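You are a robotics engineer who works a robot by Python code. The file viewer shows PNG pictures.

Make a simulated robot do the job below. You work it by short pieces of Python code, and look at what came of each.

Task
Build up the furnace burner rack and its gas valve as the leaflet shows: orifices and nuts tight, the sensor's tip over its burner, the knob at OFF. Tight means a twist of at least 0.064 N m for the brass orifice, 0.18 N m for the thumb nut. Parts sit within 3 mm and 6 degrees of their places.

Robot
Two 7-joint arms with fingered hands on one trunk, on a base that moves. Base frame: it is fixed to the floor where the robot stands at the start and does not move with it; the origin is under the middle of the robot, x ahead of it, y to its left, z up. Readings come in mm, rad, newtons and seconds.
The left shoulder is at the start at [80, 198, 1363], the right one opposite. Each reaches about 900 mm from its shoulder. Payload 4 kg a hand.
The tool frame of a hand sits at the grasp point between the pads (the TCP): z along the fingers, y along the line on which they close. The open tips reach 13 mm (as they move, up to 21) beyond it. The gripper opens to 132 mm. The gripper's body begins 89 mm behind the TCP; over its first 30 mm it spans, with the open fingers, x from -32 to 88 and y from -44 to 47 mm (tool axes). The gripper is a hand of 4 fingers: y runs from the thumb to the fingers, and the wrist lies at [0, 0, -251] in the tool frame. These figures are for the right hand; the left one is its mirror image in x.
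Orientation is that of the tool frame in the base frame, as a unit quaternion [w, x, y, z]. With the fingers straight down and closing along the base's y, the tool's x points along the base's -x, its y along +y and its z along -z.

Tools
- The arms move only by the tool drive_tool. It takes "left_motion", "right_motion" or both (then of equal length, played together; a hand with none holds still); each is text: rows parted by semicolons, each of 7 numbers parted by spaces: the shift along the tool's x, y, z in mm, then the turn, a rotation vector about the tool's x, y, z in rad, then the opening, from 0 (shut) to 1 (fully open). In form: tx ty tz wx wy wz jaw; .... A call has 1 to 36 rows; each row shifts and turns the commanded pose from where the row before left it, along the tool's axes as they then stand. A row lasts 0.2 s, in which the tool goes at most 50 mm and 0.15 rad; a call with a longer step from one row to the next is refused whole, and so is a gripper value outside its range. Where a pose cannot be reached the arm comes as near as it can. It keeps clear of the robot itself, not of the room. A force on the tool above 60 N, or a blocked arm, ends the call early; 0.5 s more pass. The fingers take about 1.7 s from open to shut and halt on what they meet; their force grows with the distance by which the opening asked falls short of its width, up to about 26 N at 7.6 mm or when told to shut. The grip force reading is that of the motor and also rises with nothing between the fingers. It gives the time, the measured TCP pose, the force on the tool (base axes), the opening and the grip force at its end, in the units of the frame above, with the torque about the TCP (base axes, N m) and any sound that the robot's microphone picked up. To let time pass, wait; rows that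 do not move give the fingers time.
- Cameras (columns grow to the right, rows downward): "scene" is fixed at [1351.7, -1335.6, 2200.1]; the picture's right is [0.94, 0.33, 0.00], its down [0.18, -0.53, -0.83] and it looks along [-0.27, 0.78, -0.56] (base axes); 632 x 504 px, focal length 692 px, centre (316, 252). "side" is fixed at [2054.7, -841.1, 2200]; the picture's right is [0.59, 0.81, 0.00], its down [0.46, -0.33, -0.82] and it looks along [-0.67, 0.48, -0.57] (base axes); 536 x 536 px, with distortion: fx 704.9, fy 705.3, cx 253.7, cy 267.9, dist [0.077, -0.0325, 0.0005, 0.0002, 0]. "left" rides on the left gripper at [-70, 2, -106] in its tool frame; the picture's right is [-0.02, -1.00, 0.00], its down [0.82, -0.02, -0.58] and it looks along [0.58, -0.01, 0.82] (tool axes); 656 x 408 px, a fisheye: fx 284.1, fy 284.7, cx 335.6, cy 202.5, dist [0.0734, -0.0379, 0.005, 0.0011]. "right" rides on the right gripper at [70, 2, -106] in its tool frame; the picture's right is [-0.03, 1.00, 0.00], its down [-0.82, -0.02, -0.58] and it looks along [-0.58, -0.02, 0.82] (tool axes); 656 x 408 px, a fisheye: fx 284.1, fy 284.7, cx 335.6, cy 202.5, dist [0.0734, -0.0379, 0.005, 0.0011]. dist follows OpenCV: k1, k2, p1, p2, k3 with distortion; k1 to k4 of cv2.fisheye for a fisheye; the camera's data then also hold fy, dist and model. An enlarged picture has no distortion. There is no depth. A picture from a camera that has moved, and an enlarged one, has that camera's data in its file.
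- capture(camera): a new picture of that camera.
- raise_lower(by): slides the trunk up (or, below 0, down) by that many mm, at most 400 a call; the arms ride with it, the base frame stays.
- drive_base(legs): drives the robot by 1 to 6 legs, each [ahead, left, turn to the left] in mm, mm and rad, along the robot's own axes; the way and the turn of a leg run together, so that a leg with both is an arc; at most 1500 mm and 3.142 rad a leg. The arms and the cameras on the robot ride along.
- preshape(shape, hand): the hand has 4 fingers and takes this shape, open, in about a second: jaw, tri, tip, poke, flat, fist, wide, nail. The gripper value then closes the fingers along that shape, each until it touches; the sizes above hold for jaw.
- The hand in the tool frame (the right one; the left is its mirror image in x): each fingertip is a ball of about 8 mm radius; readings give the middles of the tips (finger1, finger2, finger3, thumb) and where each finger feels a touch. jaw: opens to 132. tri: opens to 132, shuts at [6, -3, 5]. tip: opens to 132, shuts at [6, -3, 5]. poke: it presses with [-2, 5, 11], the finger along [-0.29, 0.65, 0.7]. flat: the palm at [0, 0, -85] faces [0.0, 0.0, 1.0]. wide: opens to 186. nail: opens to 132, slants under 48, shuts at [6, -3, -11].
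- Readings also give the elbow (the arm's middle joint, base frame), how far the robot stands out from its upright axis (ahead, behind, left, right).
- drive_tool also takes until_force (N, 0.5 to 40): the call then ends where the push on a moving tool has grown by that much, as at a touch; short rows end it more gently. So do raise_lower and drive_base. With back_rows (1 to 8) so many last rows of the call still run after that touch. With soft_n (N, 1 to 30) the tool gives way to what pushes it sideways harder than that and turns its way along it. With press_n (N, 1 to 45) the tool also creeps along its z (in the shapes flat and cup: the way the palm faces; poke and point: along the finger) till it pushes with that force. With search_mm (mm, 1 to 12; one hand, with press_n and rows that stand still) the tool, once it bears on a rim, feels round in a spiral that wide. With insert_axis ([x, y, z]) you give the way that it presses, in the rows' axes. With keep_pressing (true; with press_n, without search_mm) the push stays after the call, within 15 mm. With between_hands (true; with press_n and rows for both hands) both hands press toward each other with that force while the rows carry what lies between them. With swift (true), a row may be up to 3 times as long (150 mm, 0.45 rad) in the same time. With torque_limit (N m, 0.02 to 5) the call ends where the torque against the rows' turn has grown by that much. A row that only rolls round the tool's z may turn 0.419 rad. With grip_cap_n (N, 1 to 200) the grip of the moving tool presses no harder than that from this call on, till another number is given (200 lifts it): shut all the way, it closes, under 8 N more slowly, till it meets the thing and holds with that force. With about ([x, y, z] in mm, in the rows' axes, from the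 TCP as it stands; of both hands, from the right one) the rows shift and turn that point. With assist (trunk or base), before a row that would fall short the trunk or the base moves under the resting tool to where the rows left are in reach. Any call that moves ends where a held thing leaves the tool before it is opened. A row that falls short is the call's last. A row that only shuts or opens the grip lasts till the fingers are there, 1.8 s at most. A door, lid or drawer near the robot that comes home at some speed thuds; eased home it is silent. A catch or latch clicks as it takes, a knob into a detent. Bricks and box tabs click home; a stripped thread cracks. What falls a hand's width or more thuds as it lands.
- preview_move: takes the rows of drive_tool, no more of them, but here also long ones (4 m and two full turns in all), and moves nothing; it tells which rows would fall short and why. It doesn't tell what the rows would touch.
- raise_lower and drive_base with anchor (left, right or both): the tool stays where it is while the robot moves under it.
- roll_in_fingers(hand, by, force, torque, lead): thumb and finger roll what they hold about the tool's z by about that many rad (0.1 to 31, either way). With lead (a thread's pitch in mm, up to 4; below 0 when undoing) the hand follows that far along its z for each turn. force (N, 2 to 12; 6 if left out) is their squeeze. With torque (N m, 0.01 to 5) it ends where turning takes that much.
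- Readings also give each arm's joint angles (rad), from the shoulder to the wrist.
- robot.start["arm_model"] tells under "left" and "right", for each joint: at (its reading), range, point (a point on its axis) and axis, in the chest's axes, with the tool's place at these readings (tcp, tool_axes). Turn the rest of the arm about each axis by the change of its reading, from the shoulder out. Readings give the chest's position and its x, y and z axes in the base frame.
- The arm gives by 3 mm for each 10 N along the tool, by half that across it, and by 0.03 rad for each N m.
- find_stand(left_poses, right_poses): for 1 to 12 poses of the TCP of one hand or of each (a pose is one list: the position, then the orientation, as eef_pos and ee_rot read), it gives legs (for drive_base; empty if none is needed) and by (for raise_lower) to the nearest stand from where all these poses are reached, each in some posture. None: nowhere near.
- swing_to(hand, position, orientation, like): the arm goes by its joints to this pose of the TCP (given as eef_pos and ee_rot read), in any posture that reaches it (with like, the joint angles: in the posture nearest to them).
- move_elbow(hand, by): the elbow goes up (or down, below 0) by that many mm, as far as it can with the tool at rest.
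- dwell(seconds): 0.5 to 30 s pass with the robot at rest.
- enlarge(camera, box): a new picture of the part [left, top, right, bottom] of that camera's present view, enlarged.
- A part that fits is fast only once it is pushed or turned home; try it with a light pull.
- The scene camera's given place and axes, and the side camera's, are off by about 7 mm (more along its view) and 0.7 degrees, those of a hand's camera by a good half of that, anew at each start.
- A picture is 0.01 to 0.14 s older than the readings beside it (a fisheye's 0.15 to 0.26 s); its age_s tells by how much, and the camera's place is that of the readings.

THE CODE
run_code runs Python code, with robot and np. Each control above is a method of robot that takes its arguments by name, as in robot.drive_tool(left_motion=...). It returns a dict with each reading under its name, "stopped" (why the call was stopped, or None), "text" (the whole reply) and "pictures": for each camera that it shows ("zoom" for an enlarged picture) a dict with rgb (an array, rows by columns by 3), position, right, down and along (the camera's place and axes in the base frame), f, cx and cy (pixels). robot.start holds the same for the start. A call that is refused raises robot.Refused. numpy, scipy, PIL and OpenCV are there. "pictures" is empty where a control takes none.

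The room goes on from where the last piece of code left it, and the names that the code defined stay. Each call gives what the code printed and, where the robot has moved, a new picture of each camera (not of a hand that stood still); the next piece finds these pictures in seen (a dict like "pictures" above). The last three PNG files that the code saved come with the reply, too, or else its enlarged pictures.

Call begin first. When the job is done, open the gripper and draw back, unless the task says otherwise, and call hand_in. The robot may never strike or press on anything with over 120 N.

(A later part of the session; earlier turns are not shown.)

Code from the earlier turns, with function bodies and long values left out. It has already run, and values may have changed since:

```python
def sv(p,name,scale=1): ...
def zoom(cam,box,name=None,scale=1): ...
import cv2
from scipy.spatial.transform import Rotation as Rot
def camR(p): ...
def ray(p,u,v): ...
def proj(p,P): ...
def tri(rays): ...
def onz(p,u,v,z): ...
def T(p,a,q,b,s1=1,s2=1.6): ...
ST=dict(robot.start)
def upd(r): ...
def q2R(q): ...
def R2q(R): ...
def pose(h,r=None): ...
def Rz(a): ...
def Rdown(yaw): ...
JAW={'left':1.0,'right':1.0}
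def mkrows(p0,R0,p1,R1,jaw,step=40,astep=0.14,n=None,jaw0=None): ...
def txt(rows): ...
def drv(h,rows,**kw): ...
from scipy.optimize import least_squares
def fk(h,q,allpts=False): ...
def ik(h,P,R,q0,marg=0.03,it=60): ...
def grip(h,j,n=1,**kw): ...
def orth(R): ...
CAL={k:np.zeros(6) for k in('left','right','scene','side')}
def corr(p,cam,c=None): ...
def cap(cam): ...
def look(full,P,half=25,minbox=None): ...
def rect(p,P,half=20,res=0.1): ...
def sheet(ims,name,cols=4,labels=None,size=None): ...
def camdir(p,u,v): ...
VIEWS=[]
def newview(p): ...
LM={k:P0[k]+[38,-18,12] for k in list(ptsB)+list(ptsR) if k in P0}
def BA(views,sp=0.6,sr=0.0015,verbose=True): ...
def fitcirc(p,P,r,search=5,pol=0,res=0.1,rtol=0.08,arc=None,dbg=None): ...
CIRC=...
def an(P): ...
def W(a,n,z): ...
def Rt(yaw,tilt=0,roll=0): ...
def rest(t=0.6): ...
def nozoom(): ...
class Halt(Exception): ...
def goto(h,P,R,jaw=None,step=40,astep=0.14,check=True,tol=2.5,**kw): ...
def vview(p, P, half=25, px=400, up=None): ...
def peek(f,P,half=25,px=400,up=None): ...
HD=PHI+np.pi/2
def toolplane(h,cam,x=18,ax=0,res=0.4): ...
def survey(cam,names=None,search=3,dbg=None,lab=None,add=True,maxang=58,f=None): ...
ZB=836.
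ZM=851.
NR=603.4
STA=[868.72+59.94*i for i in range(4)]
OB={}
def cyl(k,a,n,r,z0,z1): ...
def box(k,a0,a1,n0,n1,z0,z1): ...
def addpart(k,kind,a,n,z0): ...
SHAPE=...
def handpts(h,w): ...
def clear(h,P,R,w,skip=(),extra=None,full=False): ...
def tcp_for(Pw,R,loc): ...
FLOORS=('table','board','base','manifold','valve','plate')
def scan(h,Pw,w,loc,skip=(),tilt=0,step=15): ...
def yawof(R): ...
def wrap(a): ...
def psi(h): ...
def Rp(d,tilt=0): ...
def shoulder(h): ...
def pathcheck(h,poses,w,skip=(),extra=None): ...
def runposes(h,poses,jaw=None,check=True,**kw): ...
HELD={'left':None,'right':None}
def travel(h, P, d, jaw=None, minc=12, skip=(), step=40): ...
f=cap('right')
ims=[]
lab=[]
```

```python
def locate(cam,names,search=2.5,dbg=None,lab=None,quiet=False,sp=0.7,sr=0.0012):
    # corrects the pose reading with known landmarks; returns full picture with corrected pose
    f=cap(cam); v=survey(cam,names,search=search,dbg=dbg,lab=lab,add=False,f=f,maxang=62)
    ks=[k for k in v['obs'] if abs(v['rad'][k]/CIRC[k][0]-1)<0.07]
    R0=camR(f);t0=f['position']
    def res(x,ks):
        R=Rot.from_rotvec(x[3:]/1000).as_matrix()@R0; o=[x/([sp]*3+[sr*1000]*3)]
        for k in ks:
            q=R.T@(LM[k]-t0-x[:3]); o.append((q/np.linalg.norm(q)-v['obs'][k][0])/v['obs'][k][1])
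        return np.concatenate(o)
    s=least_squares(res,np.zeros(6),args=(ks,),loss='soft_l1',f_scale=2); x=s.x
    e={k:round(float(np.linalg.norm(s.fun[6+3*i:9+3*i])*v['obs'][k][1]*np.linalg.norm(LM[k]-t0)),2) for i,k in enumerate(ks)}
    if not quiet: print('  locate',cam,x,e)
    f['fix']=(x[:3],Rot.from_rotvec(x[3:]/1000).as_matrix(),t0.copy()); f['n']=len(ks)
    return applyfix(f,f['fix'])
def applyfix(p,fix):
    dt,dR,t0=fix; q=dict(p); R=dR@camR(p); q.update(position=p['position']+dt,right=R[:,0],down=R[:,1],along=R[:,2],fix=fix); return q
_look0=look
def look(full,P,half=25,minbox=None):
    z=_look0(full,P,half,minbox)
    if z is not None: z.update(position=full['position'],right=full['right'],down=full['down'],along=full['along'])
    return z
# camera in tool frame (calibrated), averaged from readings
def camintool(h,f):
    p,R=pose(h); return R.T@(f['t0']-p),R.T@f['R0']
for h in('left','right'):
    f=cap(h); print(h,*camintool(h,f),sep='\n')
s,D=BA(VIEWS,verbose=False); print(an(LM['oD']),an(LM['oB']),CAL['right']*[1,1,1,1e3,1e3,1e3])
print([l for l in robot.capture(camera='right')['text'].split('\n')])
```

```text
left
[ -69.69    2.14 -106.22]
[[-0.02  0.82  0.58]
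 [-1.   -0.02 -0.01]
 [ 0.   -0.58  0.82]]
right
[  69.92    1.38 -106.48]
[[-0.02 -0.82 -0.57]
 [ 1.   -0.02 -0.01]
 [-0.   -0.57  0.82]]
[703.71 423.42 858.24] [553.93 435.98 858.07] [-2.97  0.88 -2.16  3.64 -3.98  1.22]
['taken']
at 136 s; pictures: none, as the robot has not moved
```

```python
def truepose(h,f):
    p,R=pose(h); dt,dR,t0=f['fix']; return t0+dt+dR@(p-t0),dR@R
def rel(h,dP=(0,0,0),dRw=None,about=(0,0,0),jaw=None,step=10,astep=0.1,n=None,**kw):
    # world-frame shift and turn of the tool point 'about'
    jaw=JAW[h] if jaw is None else jaw; p,R=pose(h); dRw=np.eye(3) if dRw is None else dRw
    R1=dRw@R; ab=np.array(about,float); p1=p+R@ab+np.array(dP,float)-R1@ab
    return drv(h,mkrows(p,R,p1,R1,jaw,step,astep,n),**kw)
def servo(h,Pw,R,loc,names,tol=0.3,it=3,quiet=False,axes=(1,1,1)):
    for i in range(it+1):
        rest(); f=locate(h,names,quiet=quiet); p,Rh=truepose(h,f); e=(np.array(Pw)-(p+Rh@np.array(loc,float)))*axes; dR=R@Rh.T; ea=Rot.from_matrix(dR).as_rotvec()
        print('  servo e',an(e),'ang',an(ea)*1000,'n',f['n'])
        if (np.linalg.norm(e[:2])<tol and abs(e[2])<0.7 and np.linalg.norm(ea)<0.006) or i==it: return f
        rel(h,e,dR,loc,step=4)
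PIN=np.array([18,0,5.])
R=Rp(209.4); Pg=np.r_[LM['oD'][:2],ZB+11.5]
print(clear('right',tcp_for(Pg,R,PIN),R,26,skip=['oD'],full=True)[:4])
travel('right',tcp_for(Pg+[0,0,35],R,PIN),209.4,jaw=0.19,minc=5)
f=servo('right',Pg+[0,0,35],R,PIN,['oD','oB','plL'])
r=rel('right',[0,0,-35],step=5,until_force=3)
f=servo('right',Pg,R,PIN,['oD','oB','plL'])
fd=cap('side')
sheet([peek(f,Pg,28,500)['rgb'],peek(fd,Pg,40,500)['rgb']],'a.png')
```

```text
[('board', np.float64(3.5)), ('slC', np.float64(12.413960556448384)), ('table', np.float64(19.5)), ('slB', np.float64(33.967549268468964))]
  locate right [ 2.58  2.21  0.4   0.52 -0.69  1.33] {'oB': 0.02, 'plL': 0.16}
  servo e [-1.39 -3.84 -0.66] ang [-0.25  2.28 -1.12] n 2
  locate right [ 0.11  1.23 -0.69  0.12 -1.1   0.91] {'oD': 0.12, 'oB': 0.07, 'plL': 0.17}
  servo e [1.3  2.44 1.09] ang [-6.95  0.62 -3.53] n 3
  locate right [ 0.66  1.13 -0.62  0.45 -0.28  0.25] {'oB': 0.02, 'plL': 0.05}
  servo e [ 1.25 -1.93  0.17] ang [ 1.4  -0.52  5.62] n 2
  locate right [-0.28  1.35 -0.04  0.46  0.06  0.33] {'oD': 0.03, 'plL': 0.06}
  servo e [ 0.55  1.89 -1.69] ang [ 3.48 -1.37 -2.95] n 2
  locate right [ 0.93  1.72  0.04  0.39 -0.3   0.64] {'plL': 0.1}
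  servo e [-0.33  0.87 -1.67] ang [ 3.36 -1.01 -3.26] n 1
  locate right [ 0.66  1.01  0.05  0.29 -0.24  0.48] {'plL': 0.08}
  servo e [-1.57 -0.01 -0.16] ang [1.27 5.84 5.39] n 1
  locate right [ 0.42  1.93 -0.38  0.52 -0.    0.56] {'plL': 0.1}
  servo e [0.98 0.14 1.48] ang [-7.31 -2.46 -1.75] n 1
  locate right [ 1.07  1.53  0.17  0.34 -0.38  0.64] {'plL': 0.1}
  servo e [ 0.42 -1.6  -2.1 ] ang [-0.2  -6.15 -3.26] n 1
at 148 s; pictures: scene, right, side, a.png
```

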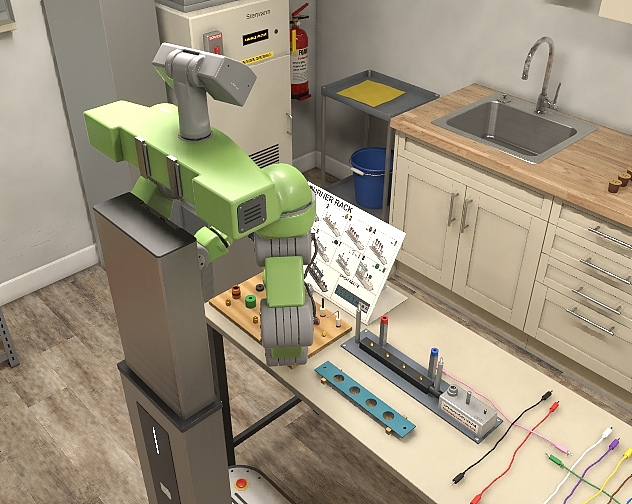

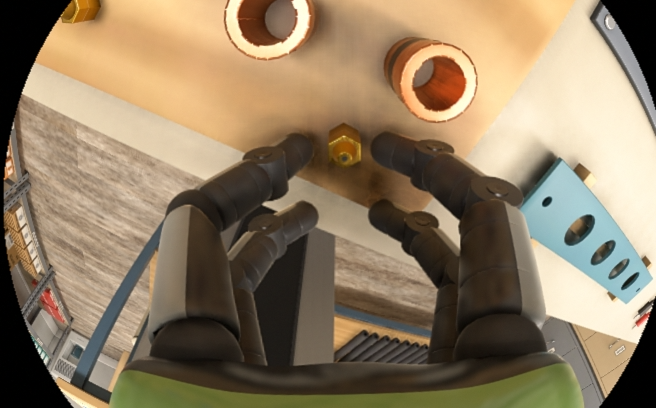

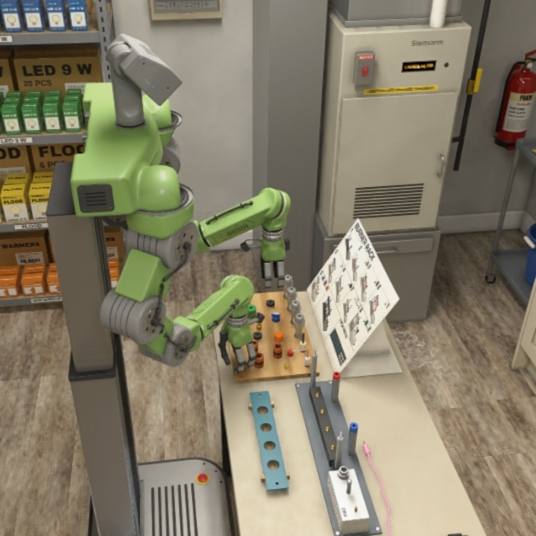

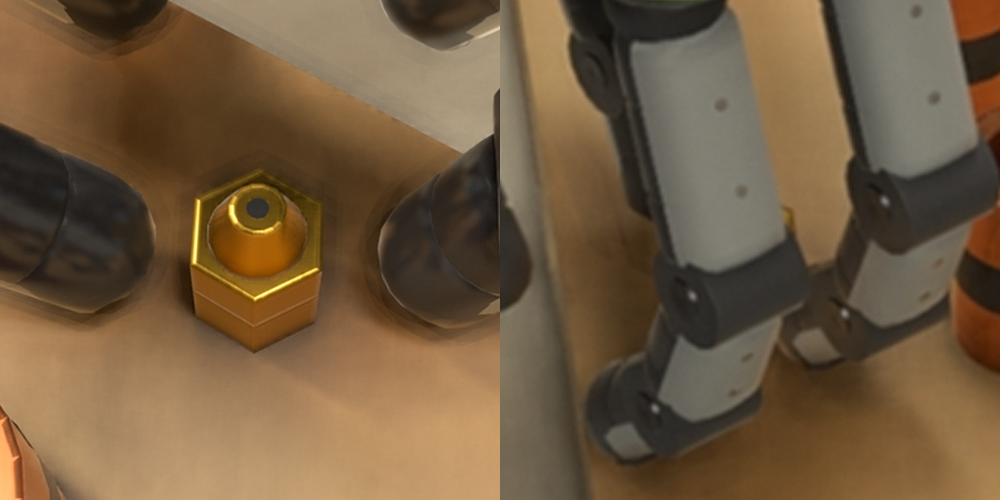

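```python
def survey(cam,names=None,search=3,dbg=None,lab=None,add=True,maxang=58,f=None):
    f=f or cap(cam); v=dict(cam=cam,R0=f['R0'],t0=f['t0'],obs={},rad={},C={})
    for k in (names or CIRC):
        r,pol=CIRC[k]; d=LM[k]-f['position']; dist=np.linalg.norm(d)
        if np.degrees(np.arccos(d@f['along']/dist))>maxang or -d[2]/dist<0.35: continue
        z=look(f,LM[k],r+search+3)
        if z is None: continue
        dd=[]; o=fitcirc(z,LM[k],r,search,pol,res=0.1 if r>2.5 else 0.05,rtol=0.05,dbg=dd)
        if o is None: continue
        lim=0.3 if k[:2] in('sl','nu') else 0.16
        good=o['frac']>0.6 and o['rms']<lim*max(1,dist/700) and (o['sc']>(2.5 if dist<1000 else 1.8)*(1 if r>2.5 else 0.7) or (o['frac']>0.92 and o['rms']<0.05 and o['sc']>1)) and abs(o['r']/r-1)<0.08
        if dbg is not None: dbg.append(dd[0]); lab.append('%s %s %.2f %.2f %.2f %.1f'%(k,'+' if good else 'X',o['r'],o['frac'],o['rms'],o['sc']))
        if good:
            q=camR(f).T@(o['C']-f['position']); v['obs'][k]=(q/np.linalg.norm(q),(0.06+o['rms'])/dist+0.15/(f['f']*6)); v['rad'][k]=o['r']; v['C'][k]=o['C']
    if add: VIEWS.append(v)
    return v
rel('right',[0,0,45]); 
NM=['oD','oB','plL','slB','slC']
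def meas(h,names):
    rest(); f=locate(h,names,search=4,quiet=True,sp=1.0); p,R=truepose(h,f); return p,R,f
p0,R0,f=meas('right',NM)
for d in [(0,0,0),(0,0,0),(1,0,0),(1,0,0),(1,0,0),(-1,0,0),(-1,0,0),(0,1,0),(0,1,0),(0,-1,0),(0,-1,0),(0,0,-1),(0,0,-1),(0,0,1),(0,0,1),(0,0,0)]:
    drv('right',[list(d)+[0,0,0,JAW['right']]]); p,R,f=meas('right',NM)
    print(d,'moved',R0.T@(p-p0),'rot',Rot.from_matrix(R0.T@R).as_rotvec()*1000,'fix',f['fix'][0],f['n'],ST['right_joint angles'],ST['chest position'][2]); p0,R0=p,R
nozoom()
```

```text
(0, 0, 0) moved [-0.07 -0.01  0.07] rot [ 0.13  0.07 -0.02] fix [ 0.66  1.46 -0.01] 5 [-0.901, -0.831, 1.251, 1.213, 2.484, 2.002, -1.841] 1419.0
(0, 0, 0) moved [-0.08 -0.02  0.02] rot [-0.05 -0.04 -0.03] fix [ 0.63  1.39 -0.03] 5 [-0.901, -0.831, 1.251, 1.213, 2.484, 2.002, -1.841] 1419.0
(1, 0, 0) moved [-0.04 -0.98  0.87] rot [-0.7  -0.25 -0.67] fix [ 0.23  1.55 -0.12] 5 [-0.899, -0.827, 1.25, 1.21, 2.484, 2.0, -1.843] 1419.0
(1, 0, 0) moved [ 1.95  1.66 -0.36] rot [ 0.84  0.49 -1.25] fix [ 1.08  2.07 -0.03] 4 [-0.897, -0.824, 1.25, 1.208, 2.484, 2.0, -1.843] 1419.0
(1, 0, 0) moved [-0.45 -1.14 -1.19] rot [0.58 0.21 0.63] fix [ 0.65  1.39 -0.23] 4 [-0.895, -0.824, 1.251, 1.206, 2.484, 2.002, -1.847] 1419.0
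(-1, 0, 0) moved [-0.48 -0.5   0.35] rot [-0.07 -0.04 -0.1 ] fix [ 0.65  1.41 -0.28] 4 [-0.897, -0.824, 1.25, 1.206, 2.484, 2.002, -1.843] 1419.0
(-1, 0, 0) moved [-1.13 -0.17 -1.11] rot [-1.33 -0.6   0.03] fix [0.15 1.94 0.69] 5 [-0.901, -0.827, 1.25, 1.211, 2.484, 2.0, -1.84] 1419.0
(0, 1, 0) moved [2.47 2.03 0.38] rot [1.04 0.61 0.02] fix [1.27 3.17 0.74] 4 [-0.895, -0.831, 1.251, 1.213, 2.484, 2.002, -1.847] 1419.0
(0, 1, 0) moved [-0.14  0.45  0.4 ] rot [-0.19 -0.06  0.29] fix [1.23 3.24 0.64] 3 [-0.894, -0.833, 1.251, 1.213, 2.484, 2.0, -1.847] 1419.0
(0, -1, 0) moved [ 0.24 -0.36 -0.31] rot [-0.27 -0.02  0.32] fix [0.85 3.48 0.94] 4 [-0.894, -0.833, 1.251, 1.213, 2.484, 2.0, -1.847] 1419.0
(0, -1, 0) moved [-0.84 -2.12  2.28] rot [ 0.7   0.2  -2.74] fix [ 0.53  2.37 -0.22] 5 [-0.899, -0.831, 1.251, 1.213, 2.484, 2.002, -1.843] 1419.0
(0, 0, -1) moved [-2.44  1.01 -0.74] rot [-0.58 -0.44  1.15] fix [ 0.89  0.9  -0.21] 5 [-0.899, -0.831, 1.255, 1.213, 2.48, 2.007, -1.845] 1419.0
(0, 0, -1) moved [ 0.34 -0.49 -0.54] rot [-0.12 -0.06  0.16] fix [0.69 1.04 0.03] 5 [-0.901, -0.831, 1.255, 1.213, 2.48, 2.009, -1.845] 1419.0
(0, 0, 1) moved [-0.19  0.33  0.45] rot [-0.13 -0.05 -0.12] fix [ 0.6   1.06 -0.02] 5 [-0.899, -0.831, 1.255, 1.213, 2.48, 2.007, -1.845] 1419.0
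(0, 0, 1) moved [-0.7   0.4  -0.25] rot [ 0.03 -0.06  0.21] fix [ 1.03  0.58 -0.37] 4 [-0.897, -0.831, 1.25, 1.213, 2.484, 2.002, -1.845] 1419.0
(0, 0, 0) moved [-0.01 -0.09 -0.13] rot [-0.05 -0.06  0.15] fix [ 0.94  0.57 -0.24] 4 [-0.897, -0.831, 1.25, 1.213, 2.484, 2.002, -1.845] 1419.0
at 167 s; pictures: scene, right, side, n.png
```

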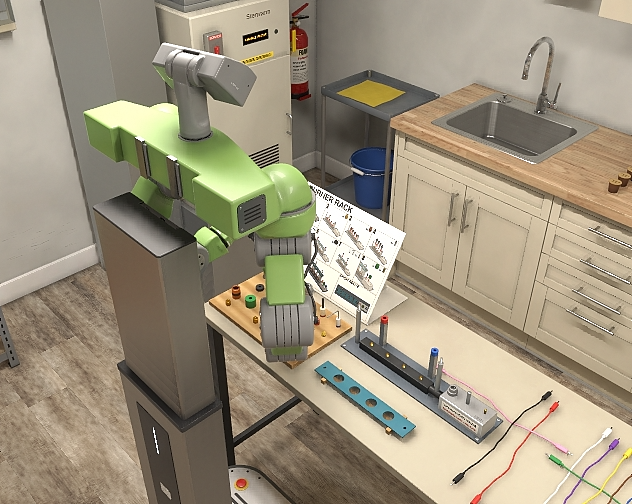

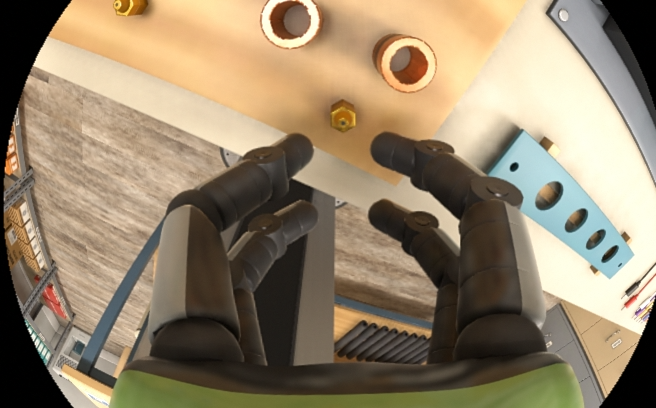

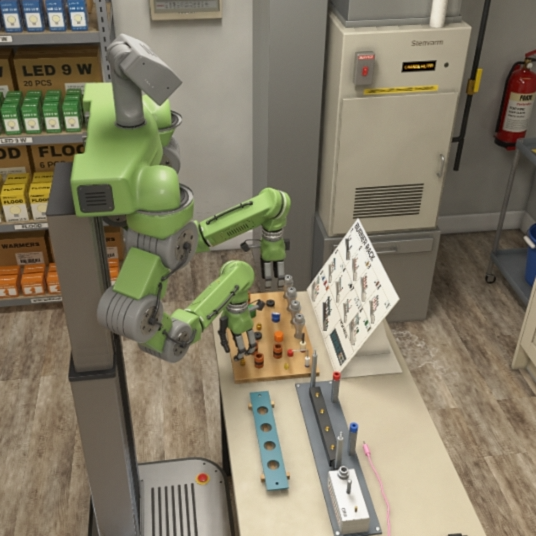

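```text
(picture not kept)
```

```python
def lift(by,**kw):
    r=upd(robot.raise_lower(by=float(by),**kw))
    if r['stopped']: print('  LIFT STOP:',r['stopped'])
    return r
p0,R0,f=meas('right',NM)
for by in (-10,-5,-1,-1,1,3,10):
    try: lift(by)
    except robot.Refused as e: print(by,e); continue
    p,R,f=meas('right',NM)
    print(by,'moved',an(p-p0),'rot',Rot.from_matrix(R0.T@R).as_rotvec()*1000,'fix',f['fix'][0],f['n'],ST['right_joint angles'],ST['chest position'][2],ST['trunk travel left (down, up)']); p0,R0=p,R
for j in (0.12,0.25,0.19):
    grip('right',j); p,R,f=meas('right',NM)
    print(j,'moved',an(p-p0),'rot',Rot.from_matrix(R0.T@R).as_rotvec()*1000,'fix',f['fix'][0],f['n'],ST['right_joint angles']); p0,R0=p,R
nozoom()
```

```text
-10 moved [-0.7   1.89 -9.01] rot [0.59 0.26 0.19] fix [1.   0.83 0.77] 4 [-0.899, -0.826, 1.246, 1.21, 2.487, 1.995, -1.84] 1410.7 [-819.0, 21.0]
-5 moved [-1.08 -2.13 -4.82] rot [0.26 0.03 1.22] fix [ 0.04  0.79 -0.04] 5 [-0.897, -0.826, 1.243, 1.213, 2.485, 1.998, -1.841] 1405.2 [-814.0, 26.0]
-1 moved [ 1.12  1.54 -3.95] rot [-0.52 -0.06 -0.48] fix [ 1.67  0.9  -1.1 ] 4 [-0.901, -0.82, 1.239, 1.21, 2.487, 1.995, -1.838] 1405.2 [-813.0, 27.0]
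-1 moved [ 0.57  0.12 -0.35] rot [-0.01 -0.   -0.03] fix [ 1.72  0.93 -1.05] 4 [-0.899, -0.822, 1.239, 1.213, 2.485, 1.998, -1.841] 1405.5 [-812.0, 28.0]
1 moved [ 0.01 -0.   -0.02] rot [0.02 0.   0.02] fix [ 1.73  0.92 -1.07] 4 [-0.899, -0.822, 1.239, 1.213, 2.485, 1.998, -1.841] 1405.5 [-813.0, 27.0]
3 moved [-0.91 -0.45  4.27] rot [-0.02 -0.03 -1.09] fix [ 0.24  1.07 -0.2 ] 5 [-0.899, -0.827, 1.248, 1.216, 2.48, 2.009, -1.847] 1405.5 [-816.0, 24.0]
10 moved [-2.06 -0.45 10.67] rot [-0.13 -0.11  0.13] fix [0.01 0.89 0.57] 5 [-0.899, -0.829, 1.253, 1.21, 2.484, 2.002, -1.843] 1416.0 [-826.0, 14.0]
0.12 moved [0.07 0.02 0.02] rot [ 0.31  0.12 -0.01] fix [0.12 0.86 0.6 ] 4 [-0.899, -0.829, 1.253, 1.21, 2.484, 2.002, -1.843]
0.25 moved [-0.09 -0.03 -0.03] rot [-0.36 -0.14  0.05] fix [-0.01  0.9   0.56] 5 [-0.899, -0.829, 1.253, 1.21, 2.484, 2.002, -1.843]
0.19 moved [0.08 0.02 0.02] rot [ 0.29  0.1  -0.02] fix [0.11 0.87 0.59] 4 [-0.899, -0.829, 1.253, 1.21, 2.484, 2.002, -1.843]
at 181 s; pictures: scene, right, left, side, n.png
```

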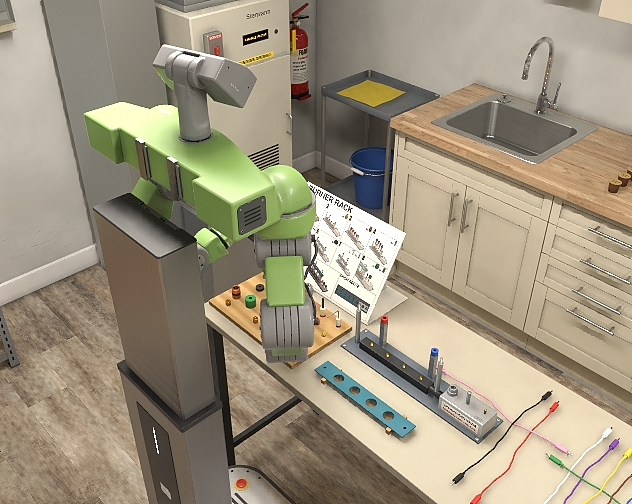

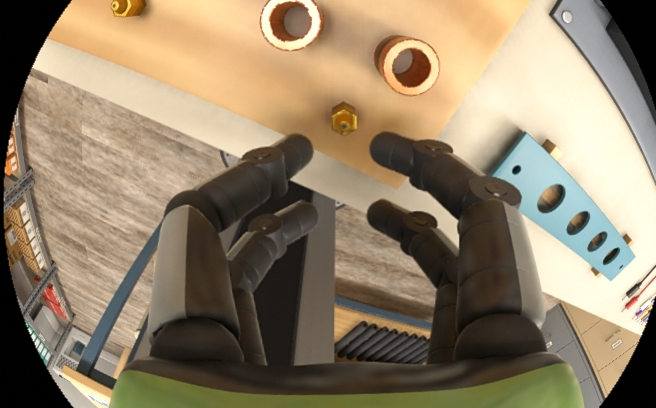

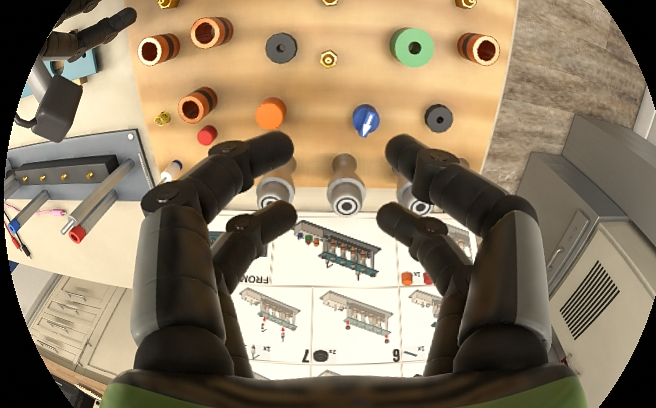

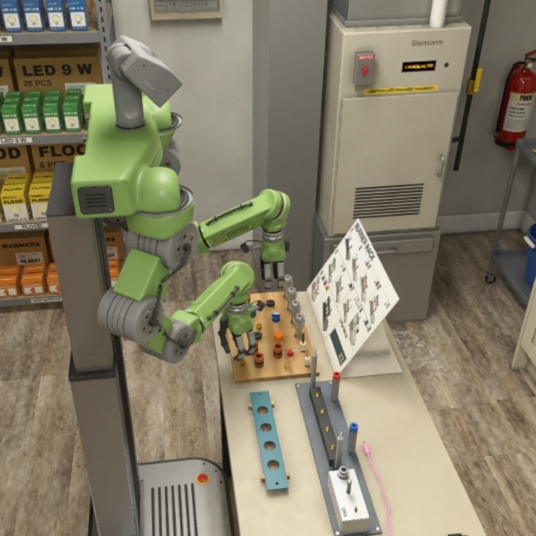

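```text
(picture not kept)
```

```python
def servo(h,Pw,R,loc,names,tol=(0.6,0.6,1.0),it=10,atol=0.012,quiet=True,search=3.5):
    tol=np.array(tol)
    for i in range(it+1):
        rest(0.5); f=locate(h,names,quiet=quiet,search=search,sp=1.0); p,Rh=truepose(h,f); e=np.array(Pw)-(p+Rh@np.array(loc,float)); dR=R@Rh.T; ea=Rot.from_matrix(dR).as_rotvec()
        et=Rh.T@e; ok=(abs(et)<tol).all() and np.linalg.norm(ea)<atol
        print('  servo e(tool)',et,'ang',an(ea)*1000,'n',f['n'],'OK' if ok else '')
        if ok or i==it: f['ok']=ok; return f
        g=0.6 if np.linalg.norm(e)<3.5 else 0.9
        rel(h,e*g,Rot.from_rotvec(ea*0.7).as_matrix() if np.linalg.norm(ea)>0.006 else None,loc,step=4)
def show(h,*keys):
    print('  ',' | '.join('%s %s'%(k[len(h)+1:],ST[k]) for k in [h+'_force',h+'_ft_torque',h+'_grip_width',h+'_gripper_force']+[h+'_'+x for x in keys] if k in ST), '| tcp',an(ST[h+'_eef_pos']),'psi %.1f'%psi(h))
    for l in ST['text'].split('\n'):
        if not l.startswith(('left_','right_','chest','trunk','robot x','stands','time_s')): print('   >',l)
        elif l.startswith(h+'_') and not any(l.startswith(h+'_'+x) for x in('eef','ee_rot','force','ft_t','grip','shape','fingertips','joint','elbow')): print('   >',l)
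p,Rh=truepose('right',f); rel('right',Pg+[0,0,4]-(p+Rh@PIN),step=6,until_force=3)
f=servo('right',Pg,R,PIN,['oD','slB','slC','plL'],tol=(0.7,0.7,1.0))
if f['ok']:
    r=grip('right',0,grip_cap_n=7); show('right','fingertips')
rest(); f=locate('right',['slB','slC','plL'])
sheet([peek(f,Pg,28,600)['rgb']],'a.png')
```

```text
servo e(tool) [ 1.97 -2.11  3.63] ang [-0.53 -2.23  1.16] n 3 
  servo e(tool) [-1.08  0.07  0.59] ang [-0.64 -2.18  0.72] n 3 
  servo e(tool) [-0.08  1.26  1.67] ang [-0.61 -2.14  0.83] n 3 
  servo e(tool) [-0.48  0.59  0.37] ang [-0.54 -2.33  1.06] n 3 OK
   force [0.4, 0.0, -0.2] | ft_torque [-0.02, 0.01, 0.02] | grip_width 8.3 | gripper_force 0.1 | fingertips [[18.0, 13.6, 5.3], [-17.6, 8.3, 5.0], [-17.4, -10.7, 4.4], [18.0, -14.7, 6.1]] | tcp [711.98 406.77 852.6 ] psi -150.4
   > right_mean force: [0.06, 0.02, 0.01]
   > right_touch: [[18.2, 5.3, 5.2], -, -, [17.4, -8.8, 4.0]]
   > right joints allow a turn about the tool's z of: [4.887, -1.222]
  locate right [ 0.39  0.87  0.35  0.25 -0.14  0.37] {'slB': 0.1, 'slC': 0.12, 'plL': 0.03}
at 189 s; pictures: scene, right, side, a.png
```

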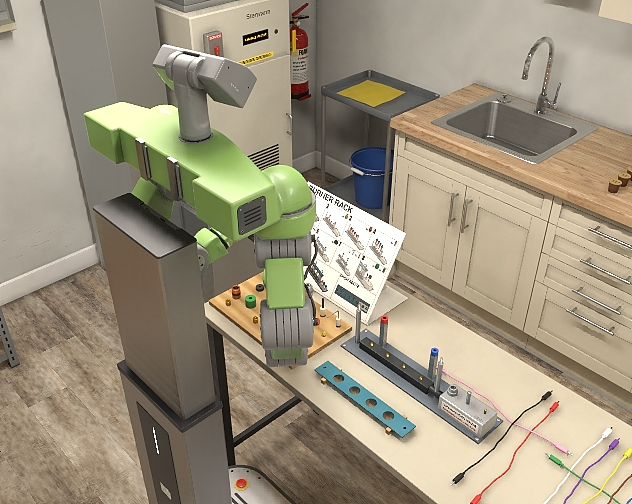

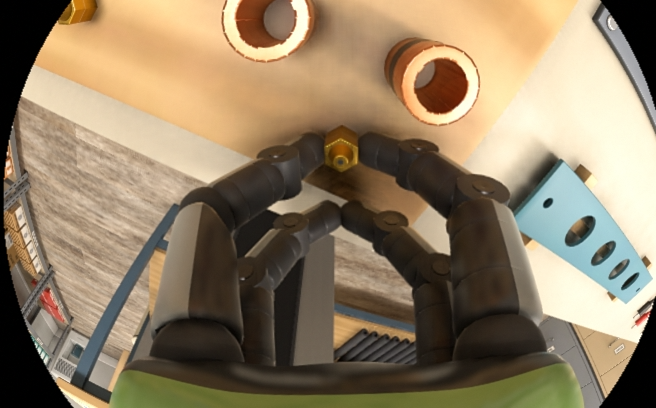

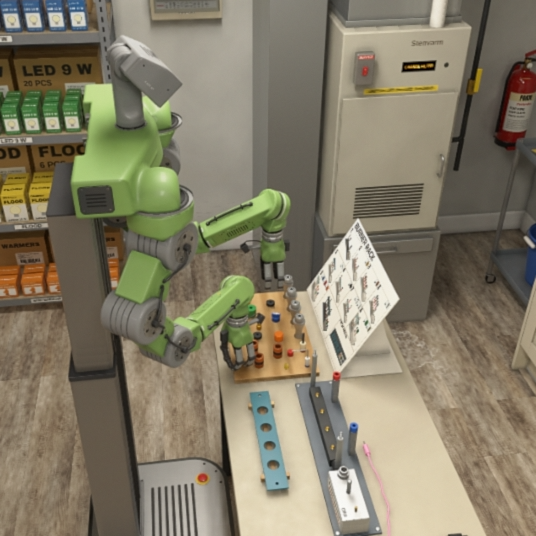

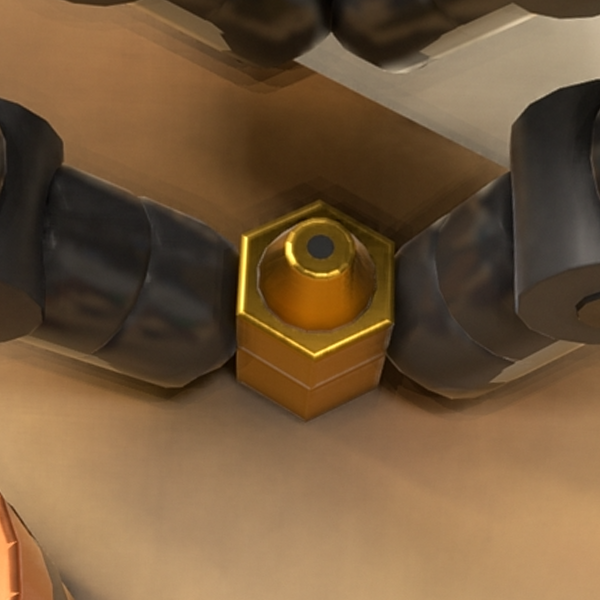

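```python
rest(); show('right','fingertips')
r=upd(robot.roll_in_fingers(hand='right',by=0.2,force=5)); show('right','fingertips','joint angles')
JAW['right']=0.15
rest(); f=locate('right',['slB','slC','plL'])
sheet([peek(f,Pg,28,600)['rgb']],'a.png')
```

```text
force [0.0, 0.1, -0.4] | ft_torque [-0.02, 0.0, 0.01] | grip_width 6.0 | gripper_force 7.4 | fingertips [[18.6, 13.3, 4.3], [-17.8, 3.0, 5.0], [-18.4, -7.1, 5.0], [17.8, -12.6, 5.0]] | tcp [711.98 406.77 852.6 ] psi -150.4
   > right_mean force: [-0.1, 0.37, -0.54]
   > right_touch: [[17.3, 7.3, 5.0], -, -, [17.6, -6.6, 4.9]]
   force [-0.4, -0.8, 1.0] | ft_torque [-0.02, 0.01, -0.03] | grip_width 11.9 | gripper_force 0.0 | fingertips [[18.2, 14.9, 6.4], [-17.3, 13.7, 4.5], [-18.2, -13.8, 4.1], [17.7, -12.8, 4.9]] | joint angles [-0.895, -0.74, 1.107, 1.176, 2.55, 1.876, -1.58] | tcp [711.71 406.85 852.3 ] psi -162.0
   > right_mean force: [0.05, -0.04, 0.09]
   > right_touch: [-, -, -, [18.7, -7.0, 5.3]]
   > fingers rolled: 0.209
   > strokes: 1
  locate right [ 0.19 -0.2  -0.19  0.15  0.09  0.42] {'slB': 0.11, 'slC': 0.09, 'plL': 0.04}
at 195 s; pictures: scene, right, side, a.png
```

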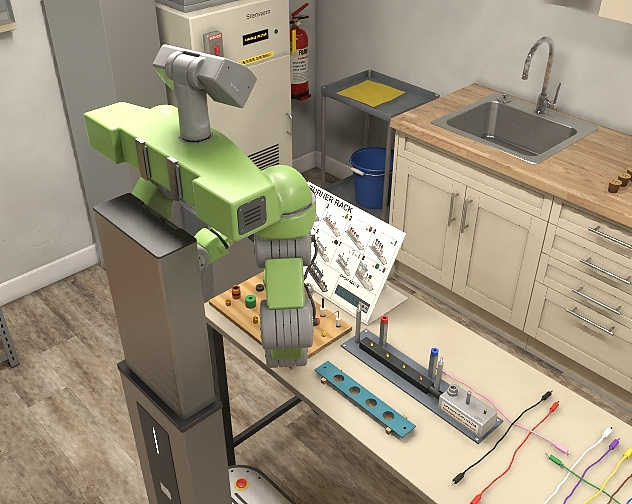

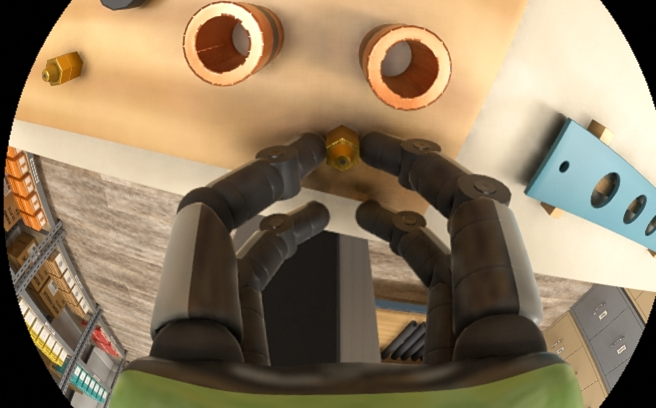

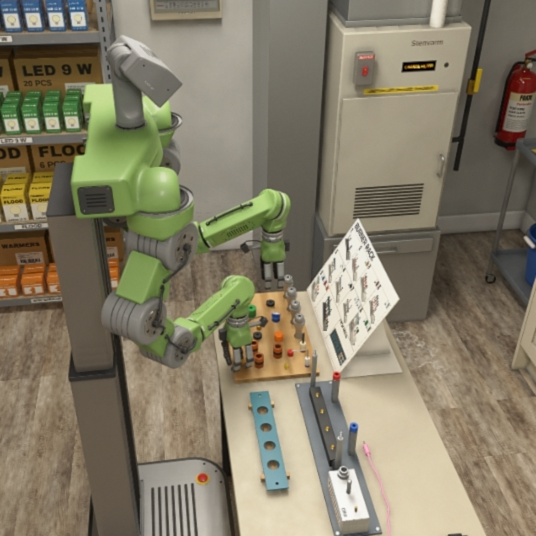

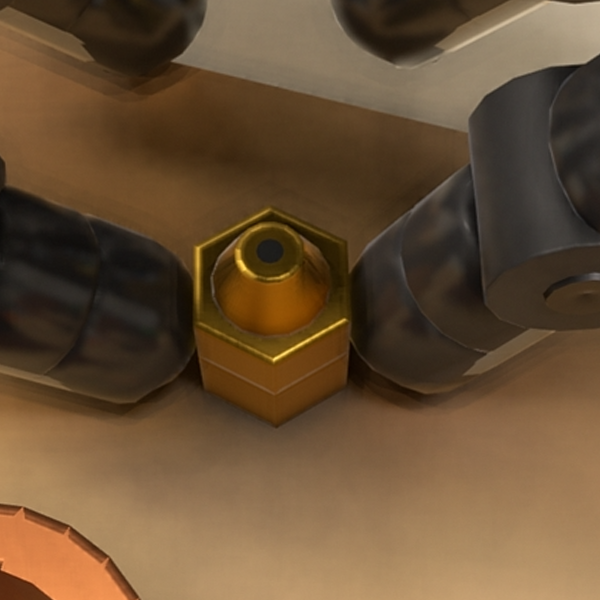

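```python
grip('right',0.17); rest()
def circ_pts(r,z,n=48,keep=None):
    t=np.linspace(0,2*np.pi,n,endpoint=False); P=np.c_[r*np.cos(t),r*np.sin(t),np.full(n,z)]; Tn=np.c_[-np.sin(t),np.cos(t),np.zeros(n)]
    if keep is not None: m=keep(t); P,Tn=P[m],Tn[m]
    return P,Tn
def seg_pts(p,q,n=8,lo=0.12):
    p,q=np.array(p,float),np.array(q,float); s=np.linspace(lo,1-lo,n)[:,None]; return p+(q-p)*s,np.repeat([(q-p)/np.linalg.norm(q-p)],n,0)
def near_arc(r,z,c,n=40,half=1.35):
    az=np.arctan2(c[1],c[0]); t=az+np.linspace(-half,half,n); return np.c_[r*np.cos(t),r*np.sin(t),np.full(n,z)],np.c_[-np.sin(t),np.cos(t),np.zeros(n)]
def far_arc(r,z,c,n=40,half=1.35): return near_arc(r,z,-np.array(c),n,half)
def sil(r,z0,z1,c,n=10):
    az=np.arctan2(c[1],c[0]); b=np.arccos(min(1,r/np.hypot(c[0],c[1]))); o=[]
    for s in(1,-1): x,y=r*np.cos(az+s*b),r*np.sin(az+s*b); o.append(seg_pts((x,y,z0),(x,y,z1),n,0.02))
    return np.r_[o[0][0],o[1][0]],np.r_[o[0][1],o[1][1]]
def cat(L_): return np.concatenate([l[0] for l in L_]),np.concatenate([l[1] for l in L_])
def m_or(c):
    L_=[circ_pts(1.14,22,40)]; Rr=7/np.cos(np.pi/6)
    for k in range(6):
        a=k*np.pi/3; nrm=np.array([np.cos(a),np.sin(a),0]); v=[Rr*np.array([np.cos(a+s*np.pi/6),np.sin(a+s*np.pi/6),0]) for s in(-1,1)]
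        facing=nrm@(c-7*nrm)/np.linalg.norm(c[:2])
        if facing>0.25: L_.append(seg_pts(v[0]+[0,0,0.35],v[1]+[0,0,0.35],14))
        elif facing<0.0: L_.append(seg_pts(v[0]+[0,0,15.65],v[1]+[0,0,15.65],10))
    return cat(L_)
def fitmodel(pics,model,P,R,sig=(3,3,0.3,0.1,0.1,0.3),wins=(1.5,1.0,0.5,0.3,0.25),gmin=0.6,dbg=None,half=25,center=10):
    # pics: list of zoom pictures; pose of the part's frame (origin at its bottom centre) with priors in the part's start axes
    P0_,R0_=np.array(P,float),np.array(R,float); x=np.zeros(6); sig=np.array(sig,float); G=[]
    for p in pics:
        f=cv2.GaussianBlur(np.sqrt(p['rgb'].astype(np.float32)+4)*16,(0,0),1.0); G.append((cv2.Sobel(f,cv2.CV_32F,1,0)/8,cv2.Sobel(f,cv2.CV_32F,0,1)/8))
    cz=np.array([0,0,center])
    def ps(x): R=R0_@Rot.from_rotvec(x[3:]).as_matrix(); return P0_+R0_@(x[:3]+cz)-R@cz,R
    for w in wins:
        P,R=ps(x); data=[]
        for p,(gx,gy) in zip(pics,G):
            M,Tn=model(R.T@(p['position']-P)); X=P+M@R.T; uv=proj(p,X); t=proj(p,X+0.1*Tn@R.T)-uv; t/=np.linalg.norm(t,axis=1)[:,None]; nr=np.c_[-t[:,1],t[:,0]]
            mmpx=np.linalg.norm(X.mean(0)-p['position'])/p['f']; wp=max(w/mmpx,2.0); d=np.linspace(-wp,wp,int(wp*8)+1)
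            U=(uv[:,0]+d[:,None]*nr[:,0]).astype(np.float32);V=(uv[:,1]+d[:,None]*nr[:,1]).astype(np.float32)
            a_,b_=cv2.remap(gx,U,V,cv2.INTER_LINEAR),cv2.remap(gy,U,V,cv2.INTER_LINEAR)
            g=np.linalg.norm(a_*nr[None,:,0,None]+b_*nr[None,:,1,None],axis=2); gt=np.linalg.norm(a_*t[None,:,0,None]+b_*t[None,:,1,None],axis=2)
            gw=np.maximum(g-1.5*gt,0)*np.exp(-0.5*(d[:,None]/wp)**2); i=gw.argmax(0); k=np.arange(len(i)); ok=(i>0)&(i<len(d)-1)&(g[i,k]>gmin)&(gw[i,k]>0)
            data.append((p,M[ok],(uv+d[i][:,None]*nr)[ok],nr[ok],mmpx,M,len(M)))
        def res(x):
            P,R=ps(x); o=[]
            for p,M,tg,nr,mmpx,_,_ in data:
                if len(M)>1: o.append(((proj(p,P+M@R.T)-tg)*nr).sum(1)*mmpx/max(0.08,0.4*mmpx,w/5))
            return np.concatenate(o+[x/sig])
        s=least_squares(res,x,loss='cauchy',f_scale=1.0,x_scale=sig) ; x=s.x
    P,R=ps(x); e=s.fun[:-6]; inl=(abs(e)<1.5).sum()/sum(d[-1] for d in data)
    if dbg is not None:
        for p,M,tg,nr,mmpx,Mall,_ in data:
            q=vview(p,P+R@cz,half,500); im=q['rgb'].copy()
            for u,v in proj(q,P+Mall@R.T): cv2.circle(im,(int(round(u*4)),int(round(v*4))),4,(0,255,255),-1,cv2.LINE_AA,2)
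            dbg.append(im)
    return P,R,inl
def tilt(R): return np.degrees(an(R[:,2])[:2])
f=locate('right',['slB','slC','plL']); P=np.r_[LM['oD'][:2],ZB]
z=look(f,P+[0,0,10],20); o=fitcirc(z,P+[0,0,22],1.14,6,1,res=0.05); P=o['C']-[0,0,22]; ims=[]
P1,R1,inl=fitmodel([z],m_or,P,Rz(-0.2),dbg=ims,half=18); print(an(P1),tilt(R1),np.degrees(np.arctan2(R1[1,0],R1[0,0])),inl)
p,Rh=truepose('right',f); print('in tool',Rh.T@(P1-p))
sheet(ims,'a.png')
```

```text
locate right [ 0.2  -0.22 -0.18  0.1   0.08  0.2 ] {'slB': 0.02, 'slC': 0.12, 'plL': 0.02}
[705.51 424.66 837.11] [-0.05  4.14] -11.504450571977959 0.6574074074074074
in tool [19.15 -0.55 14.83]
at 196 s; pictures: scene, right, side, a.png
```

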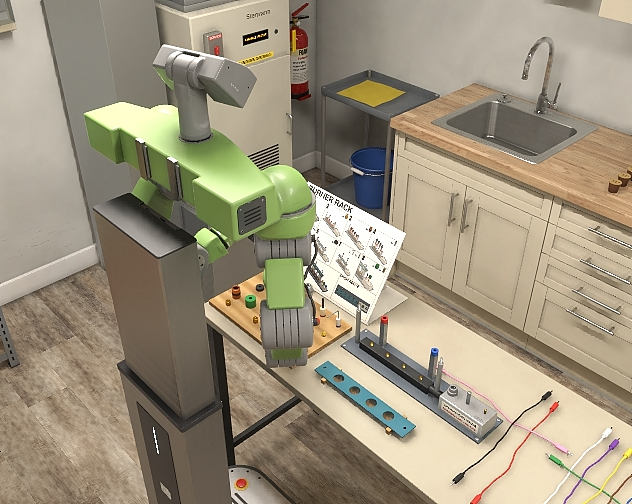

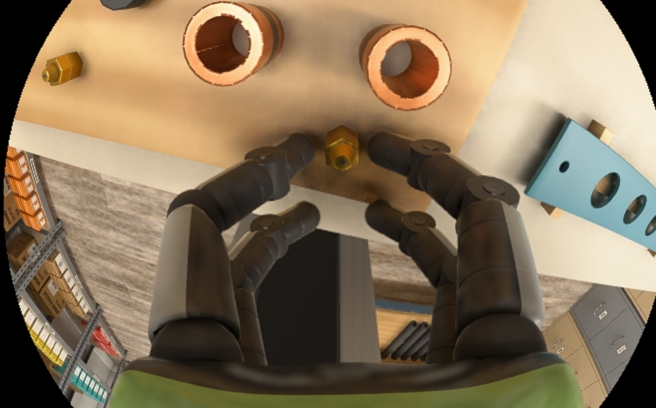

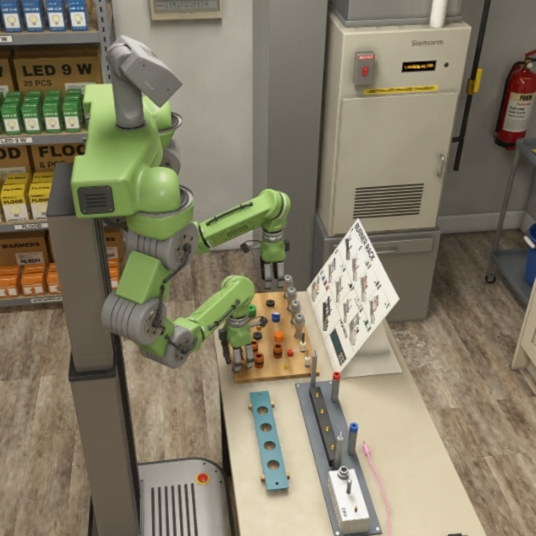

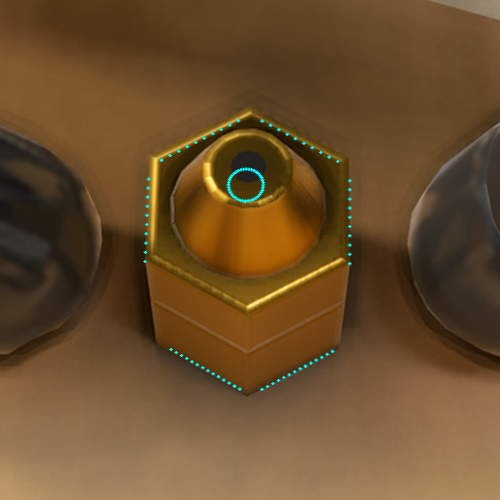

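```python
for k in('oA','oB','oC','oD'): CIRC[k]=(1.14,0)
def grads(p,s=1.0):
    f=cv2.GaussianBlur(np.sqrt(p['rgb'].astype(np.float32)+4)*16,(0,0),s); return cv2.Sobel(f,cv2.CV_32F,1,0)/8,cv2.Sobel(f,cv2.CV_32F,0,1)/8
def coarse(p,model,P,R,rng=4,step=0.25,yaws=(0,),tilts=((0,0),),center=10):
    gx,gy=grads(p,max(1.0,0.12*p['f']/np.linalg.norm(P-p['position']))); o=np.arange(-rng,rng+1e-6,step); OX,OY=[a.ravel() for a in np.meshgrid(o,o)]; best=(-1,); cz=np.array([0,0,center])
    for yw in yaws:
      for tx,ty in tilts:
        R1=Rot.from_rotvec([tx,ty,0]).as_matrix()@R@Rz(yw); P1=P+R@cz-R1@cz
        M,Tn=model(R1.T@(p['position']-P1)); X=P1+M@R1.T; uv=proj(p,X); t=proj(p,X+0.1*Tn@R1.T)-uv; t/=np.linalg.norm(t,axis=1)[:,None]; nr=np.c_[-t[:,1],t[:,0]]
        dx=proj(p,X+[1,0,0])-uv; dy=proj(p,X+[0,1,0])-uv
        U=(uv[:,0]+OX[:,None]*dx[:,0]+OY[:,None]*dy[:,0]).astype(np.float32);V=(uv[:,1]+OX[:,None]*dx[:,1]+OY[:,None]*dy[:,1]).astype(np.float32)
        a_,b_=cv2.remap(gx,U,V,cv2.INTER_LINEAR),cv2.remap(gy,U,V,cv2.INTER_LINEAR)
        g=np.linalg.norm(a_*nr[None,:,0,None]+b_*nr[None,:,1,None],axis=2)-np.linalg.norm(a_*t[None,:,0,None]+b_*t[None,:,1,None],axis=2)
        sc=np.sqrt(np.maximum(g,0)).mean(1); i=sc.argmax()
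        if sc[i]>best[0]: best=(sc[i],P1+[OX[i],OY[i],0],R1)
    return best[1],best[2],best[0]
def m_or(c):
    L_=[circ_pts(1.14,22,36),near_arc(5.45,16,c,24)]; Rr=7/np.cos(np.pi/6)
    for k in range(6):
        a=k*np.pi/3; nrm=np.array([np.cos(a),np.sin(a),0]); v=[Rr*np.array([np.cos(a+s*np.pi/6),np.sin(a+s*np.pi/6),0]) for s in(-1,1)]
        facing=nrm@(c-7*nrm)/np.linalg.norm(c[:2])
        if facing>0.25: L_.append(seg_pts(v[0]+[0,0,0.35],v[1]+[0,0,0.35],16))
        elif facing<0.0: L_.append(seg_pts(v[0]+[0,0,15.65],v[1]+[0,0,15.65],10))
    return cat(L_)
ims=[]
P,R,sc=coarse(z,m_or,np.r_[LM['oD'][:2],ZB],np.eye(3),6,yaws=np.radians(np.arange(-30,30,3))); print(an(P),sc)
P1,R1,inl=fitmodel([z],m_or,P,R,wins=(0.6,0.4,0.25,0.2),dbg=ims,half=15); print(an(P1),tilt(R1),np.degrees(np.arctan2(R1[1,0],R1[0,0])),inl)
print('in tool',Rh.T@(P1-p)); sheet(ims,'a.png')
```

```text
[705.9  424.63 836.  ] 2.6484033641176454
[706.02 423.13 831.9 ] [ 1.44 -2.06] -11.378409647890656 0.8636363636363636
in tool [17.59 -0.51 20.06]
at 196 s; pictures: a.png
```

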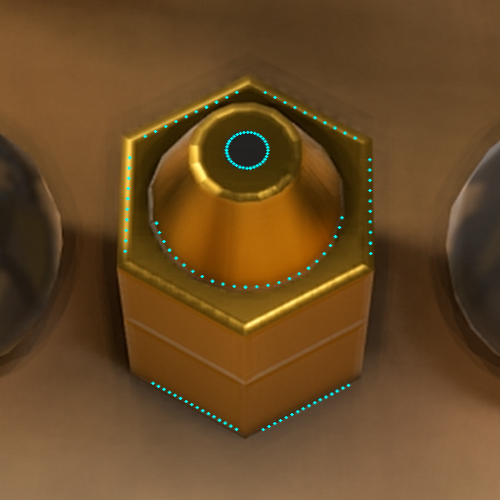

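```python
def m_or(c):
    L_=[circ_pts(1.14,22,36),near_arc(5.5,16,c,24)]; Rr=7/np.cos(np.pi/6)
    for k in range(6):
        a=k*np.pi/3; nrm=np.array([np.cos(a),np.sin(a),0]); v=[Rr*np.array([np.cos(a+s*np.pi/6),np.sin(a+s*np.pi/6),0]) for s in(-1,1)]
        facing=nrm@(c-7*nrm)/np.linalg.norm(c[:2])
        if facing>0.25: L_.append(seg_pts(v[0]+[0,0,0.2],v[1]+[0,0,0.2],20))
    return cat(L_)
ims=[];ZB=836.2
P,R,sc=coarse(z,m_or,np.r_[LM['oD'][:2],ZB],np.eye(3),6,yaws=np.radians(np.arange(-30,30,3))); print(an(P),sc)
for sg in((3,3,0.003,0.1,0.1,0.3),(3,3,0.003,0.0001,0.0001,0.3)):
    P1,R1,inl=fitmodel([z],m_or,P,R,sig=sg,wins=(0.6,0.4,0.25,0.2),dbg=ims,half=15); print(an(P1),tilt(R1),np.degrees(np.arctan2(R1[1,0],R1[0,0])),inl)
    print('in tool',Rh.T@(P1-p))
# fingertip balls
def m_ball(r):
    def m(c):
        d=c/np.linalg.norm(c); u=np.cross(d,[0,0,1]);u/=np.linalg.norm(u); v=np.cross(d,u); t=np.linspace(0,2*np.pi,60)
        return r*(np.outer(np.cos(t),u)+np.outer(np.sin(t),v)),np.outer(-np.sin(t),u)+np.outer(np.cos(t),v)
    return m
q=peek(f,p+Rh@PIN,32,600); im=q['rgb'].copy(); print(ST['right_grip_width'],ST['right_fingertips'])
for s_ in(1,-1):
    C=p+Rh@[18,s_*(0.17*66+8),5]
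    for u,v in proj(q,C+m_ball(8)(f['position']-C)[0]): cv2.circle(im,(int(round(u)),int(round(v))),1,(0,255,255),-1)
ims.append(im); sheet(ims,'a.png',size=500)
```

```text
[705.9  424.63 836.2 ] 2.543943129885132
[705.59 424.48 836.2 ] [0.86 0.02] -11.479463179854307 0.91
in tool [18.96 -0.53 15.75]
[705.85 424.47 836.2 ] [0. 0.] -11.032199216130204 0.71
in tool [18.87 -0.27 15.75]
21.5 [[18.7, 18.6, 4.5], [-17.7, 19.2, 4.1], [-18.1, -18.7, 5.1], [18.5, -19.7, 5.7]]
at 196 s; pictures: a.png
```

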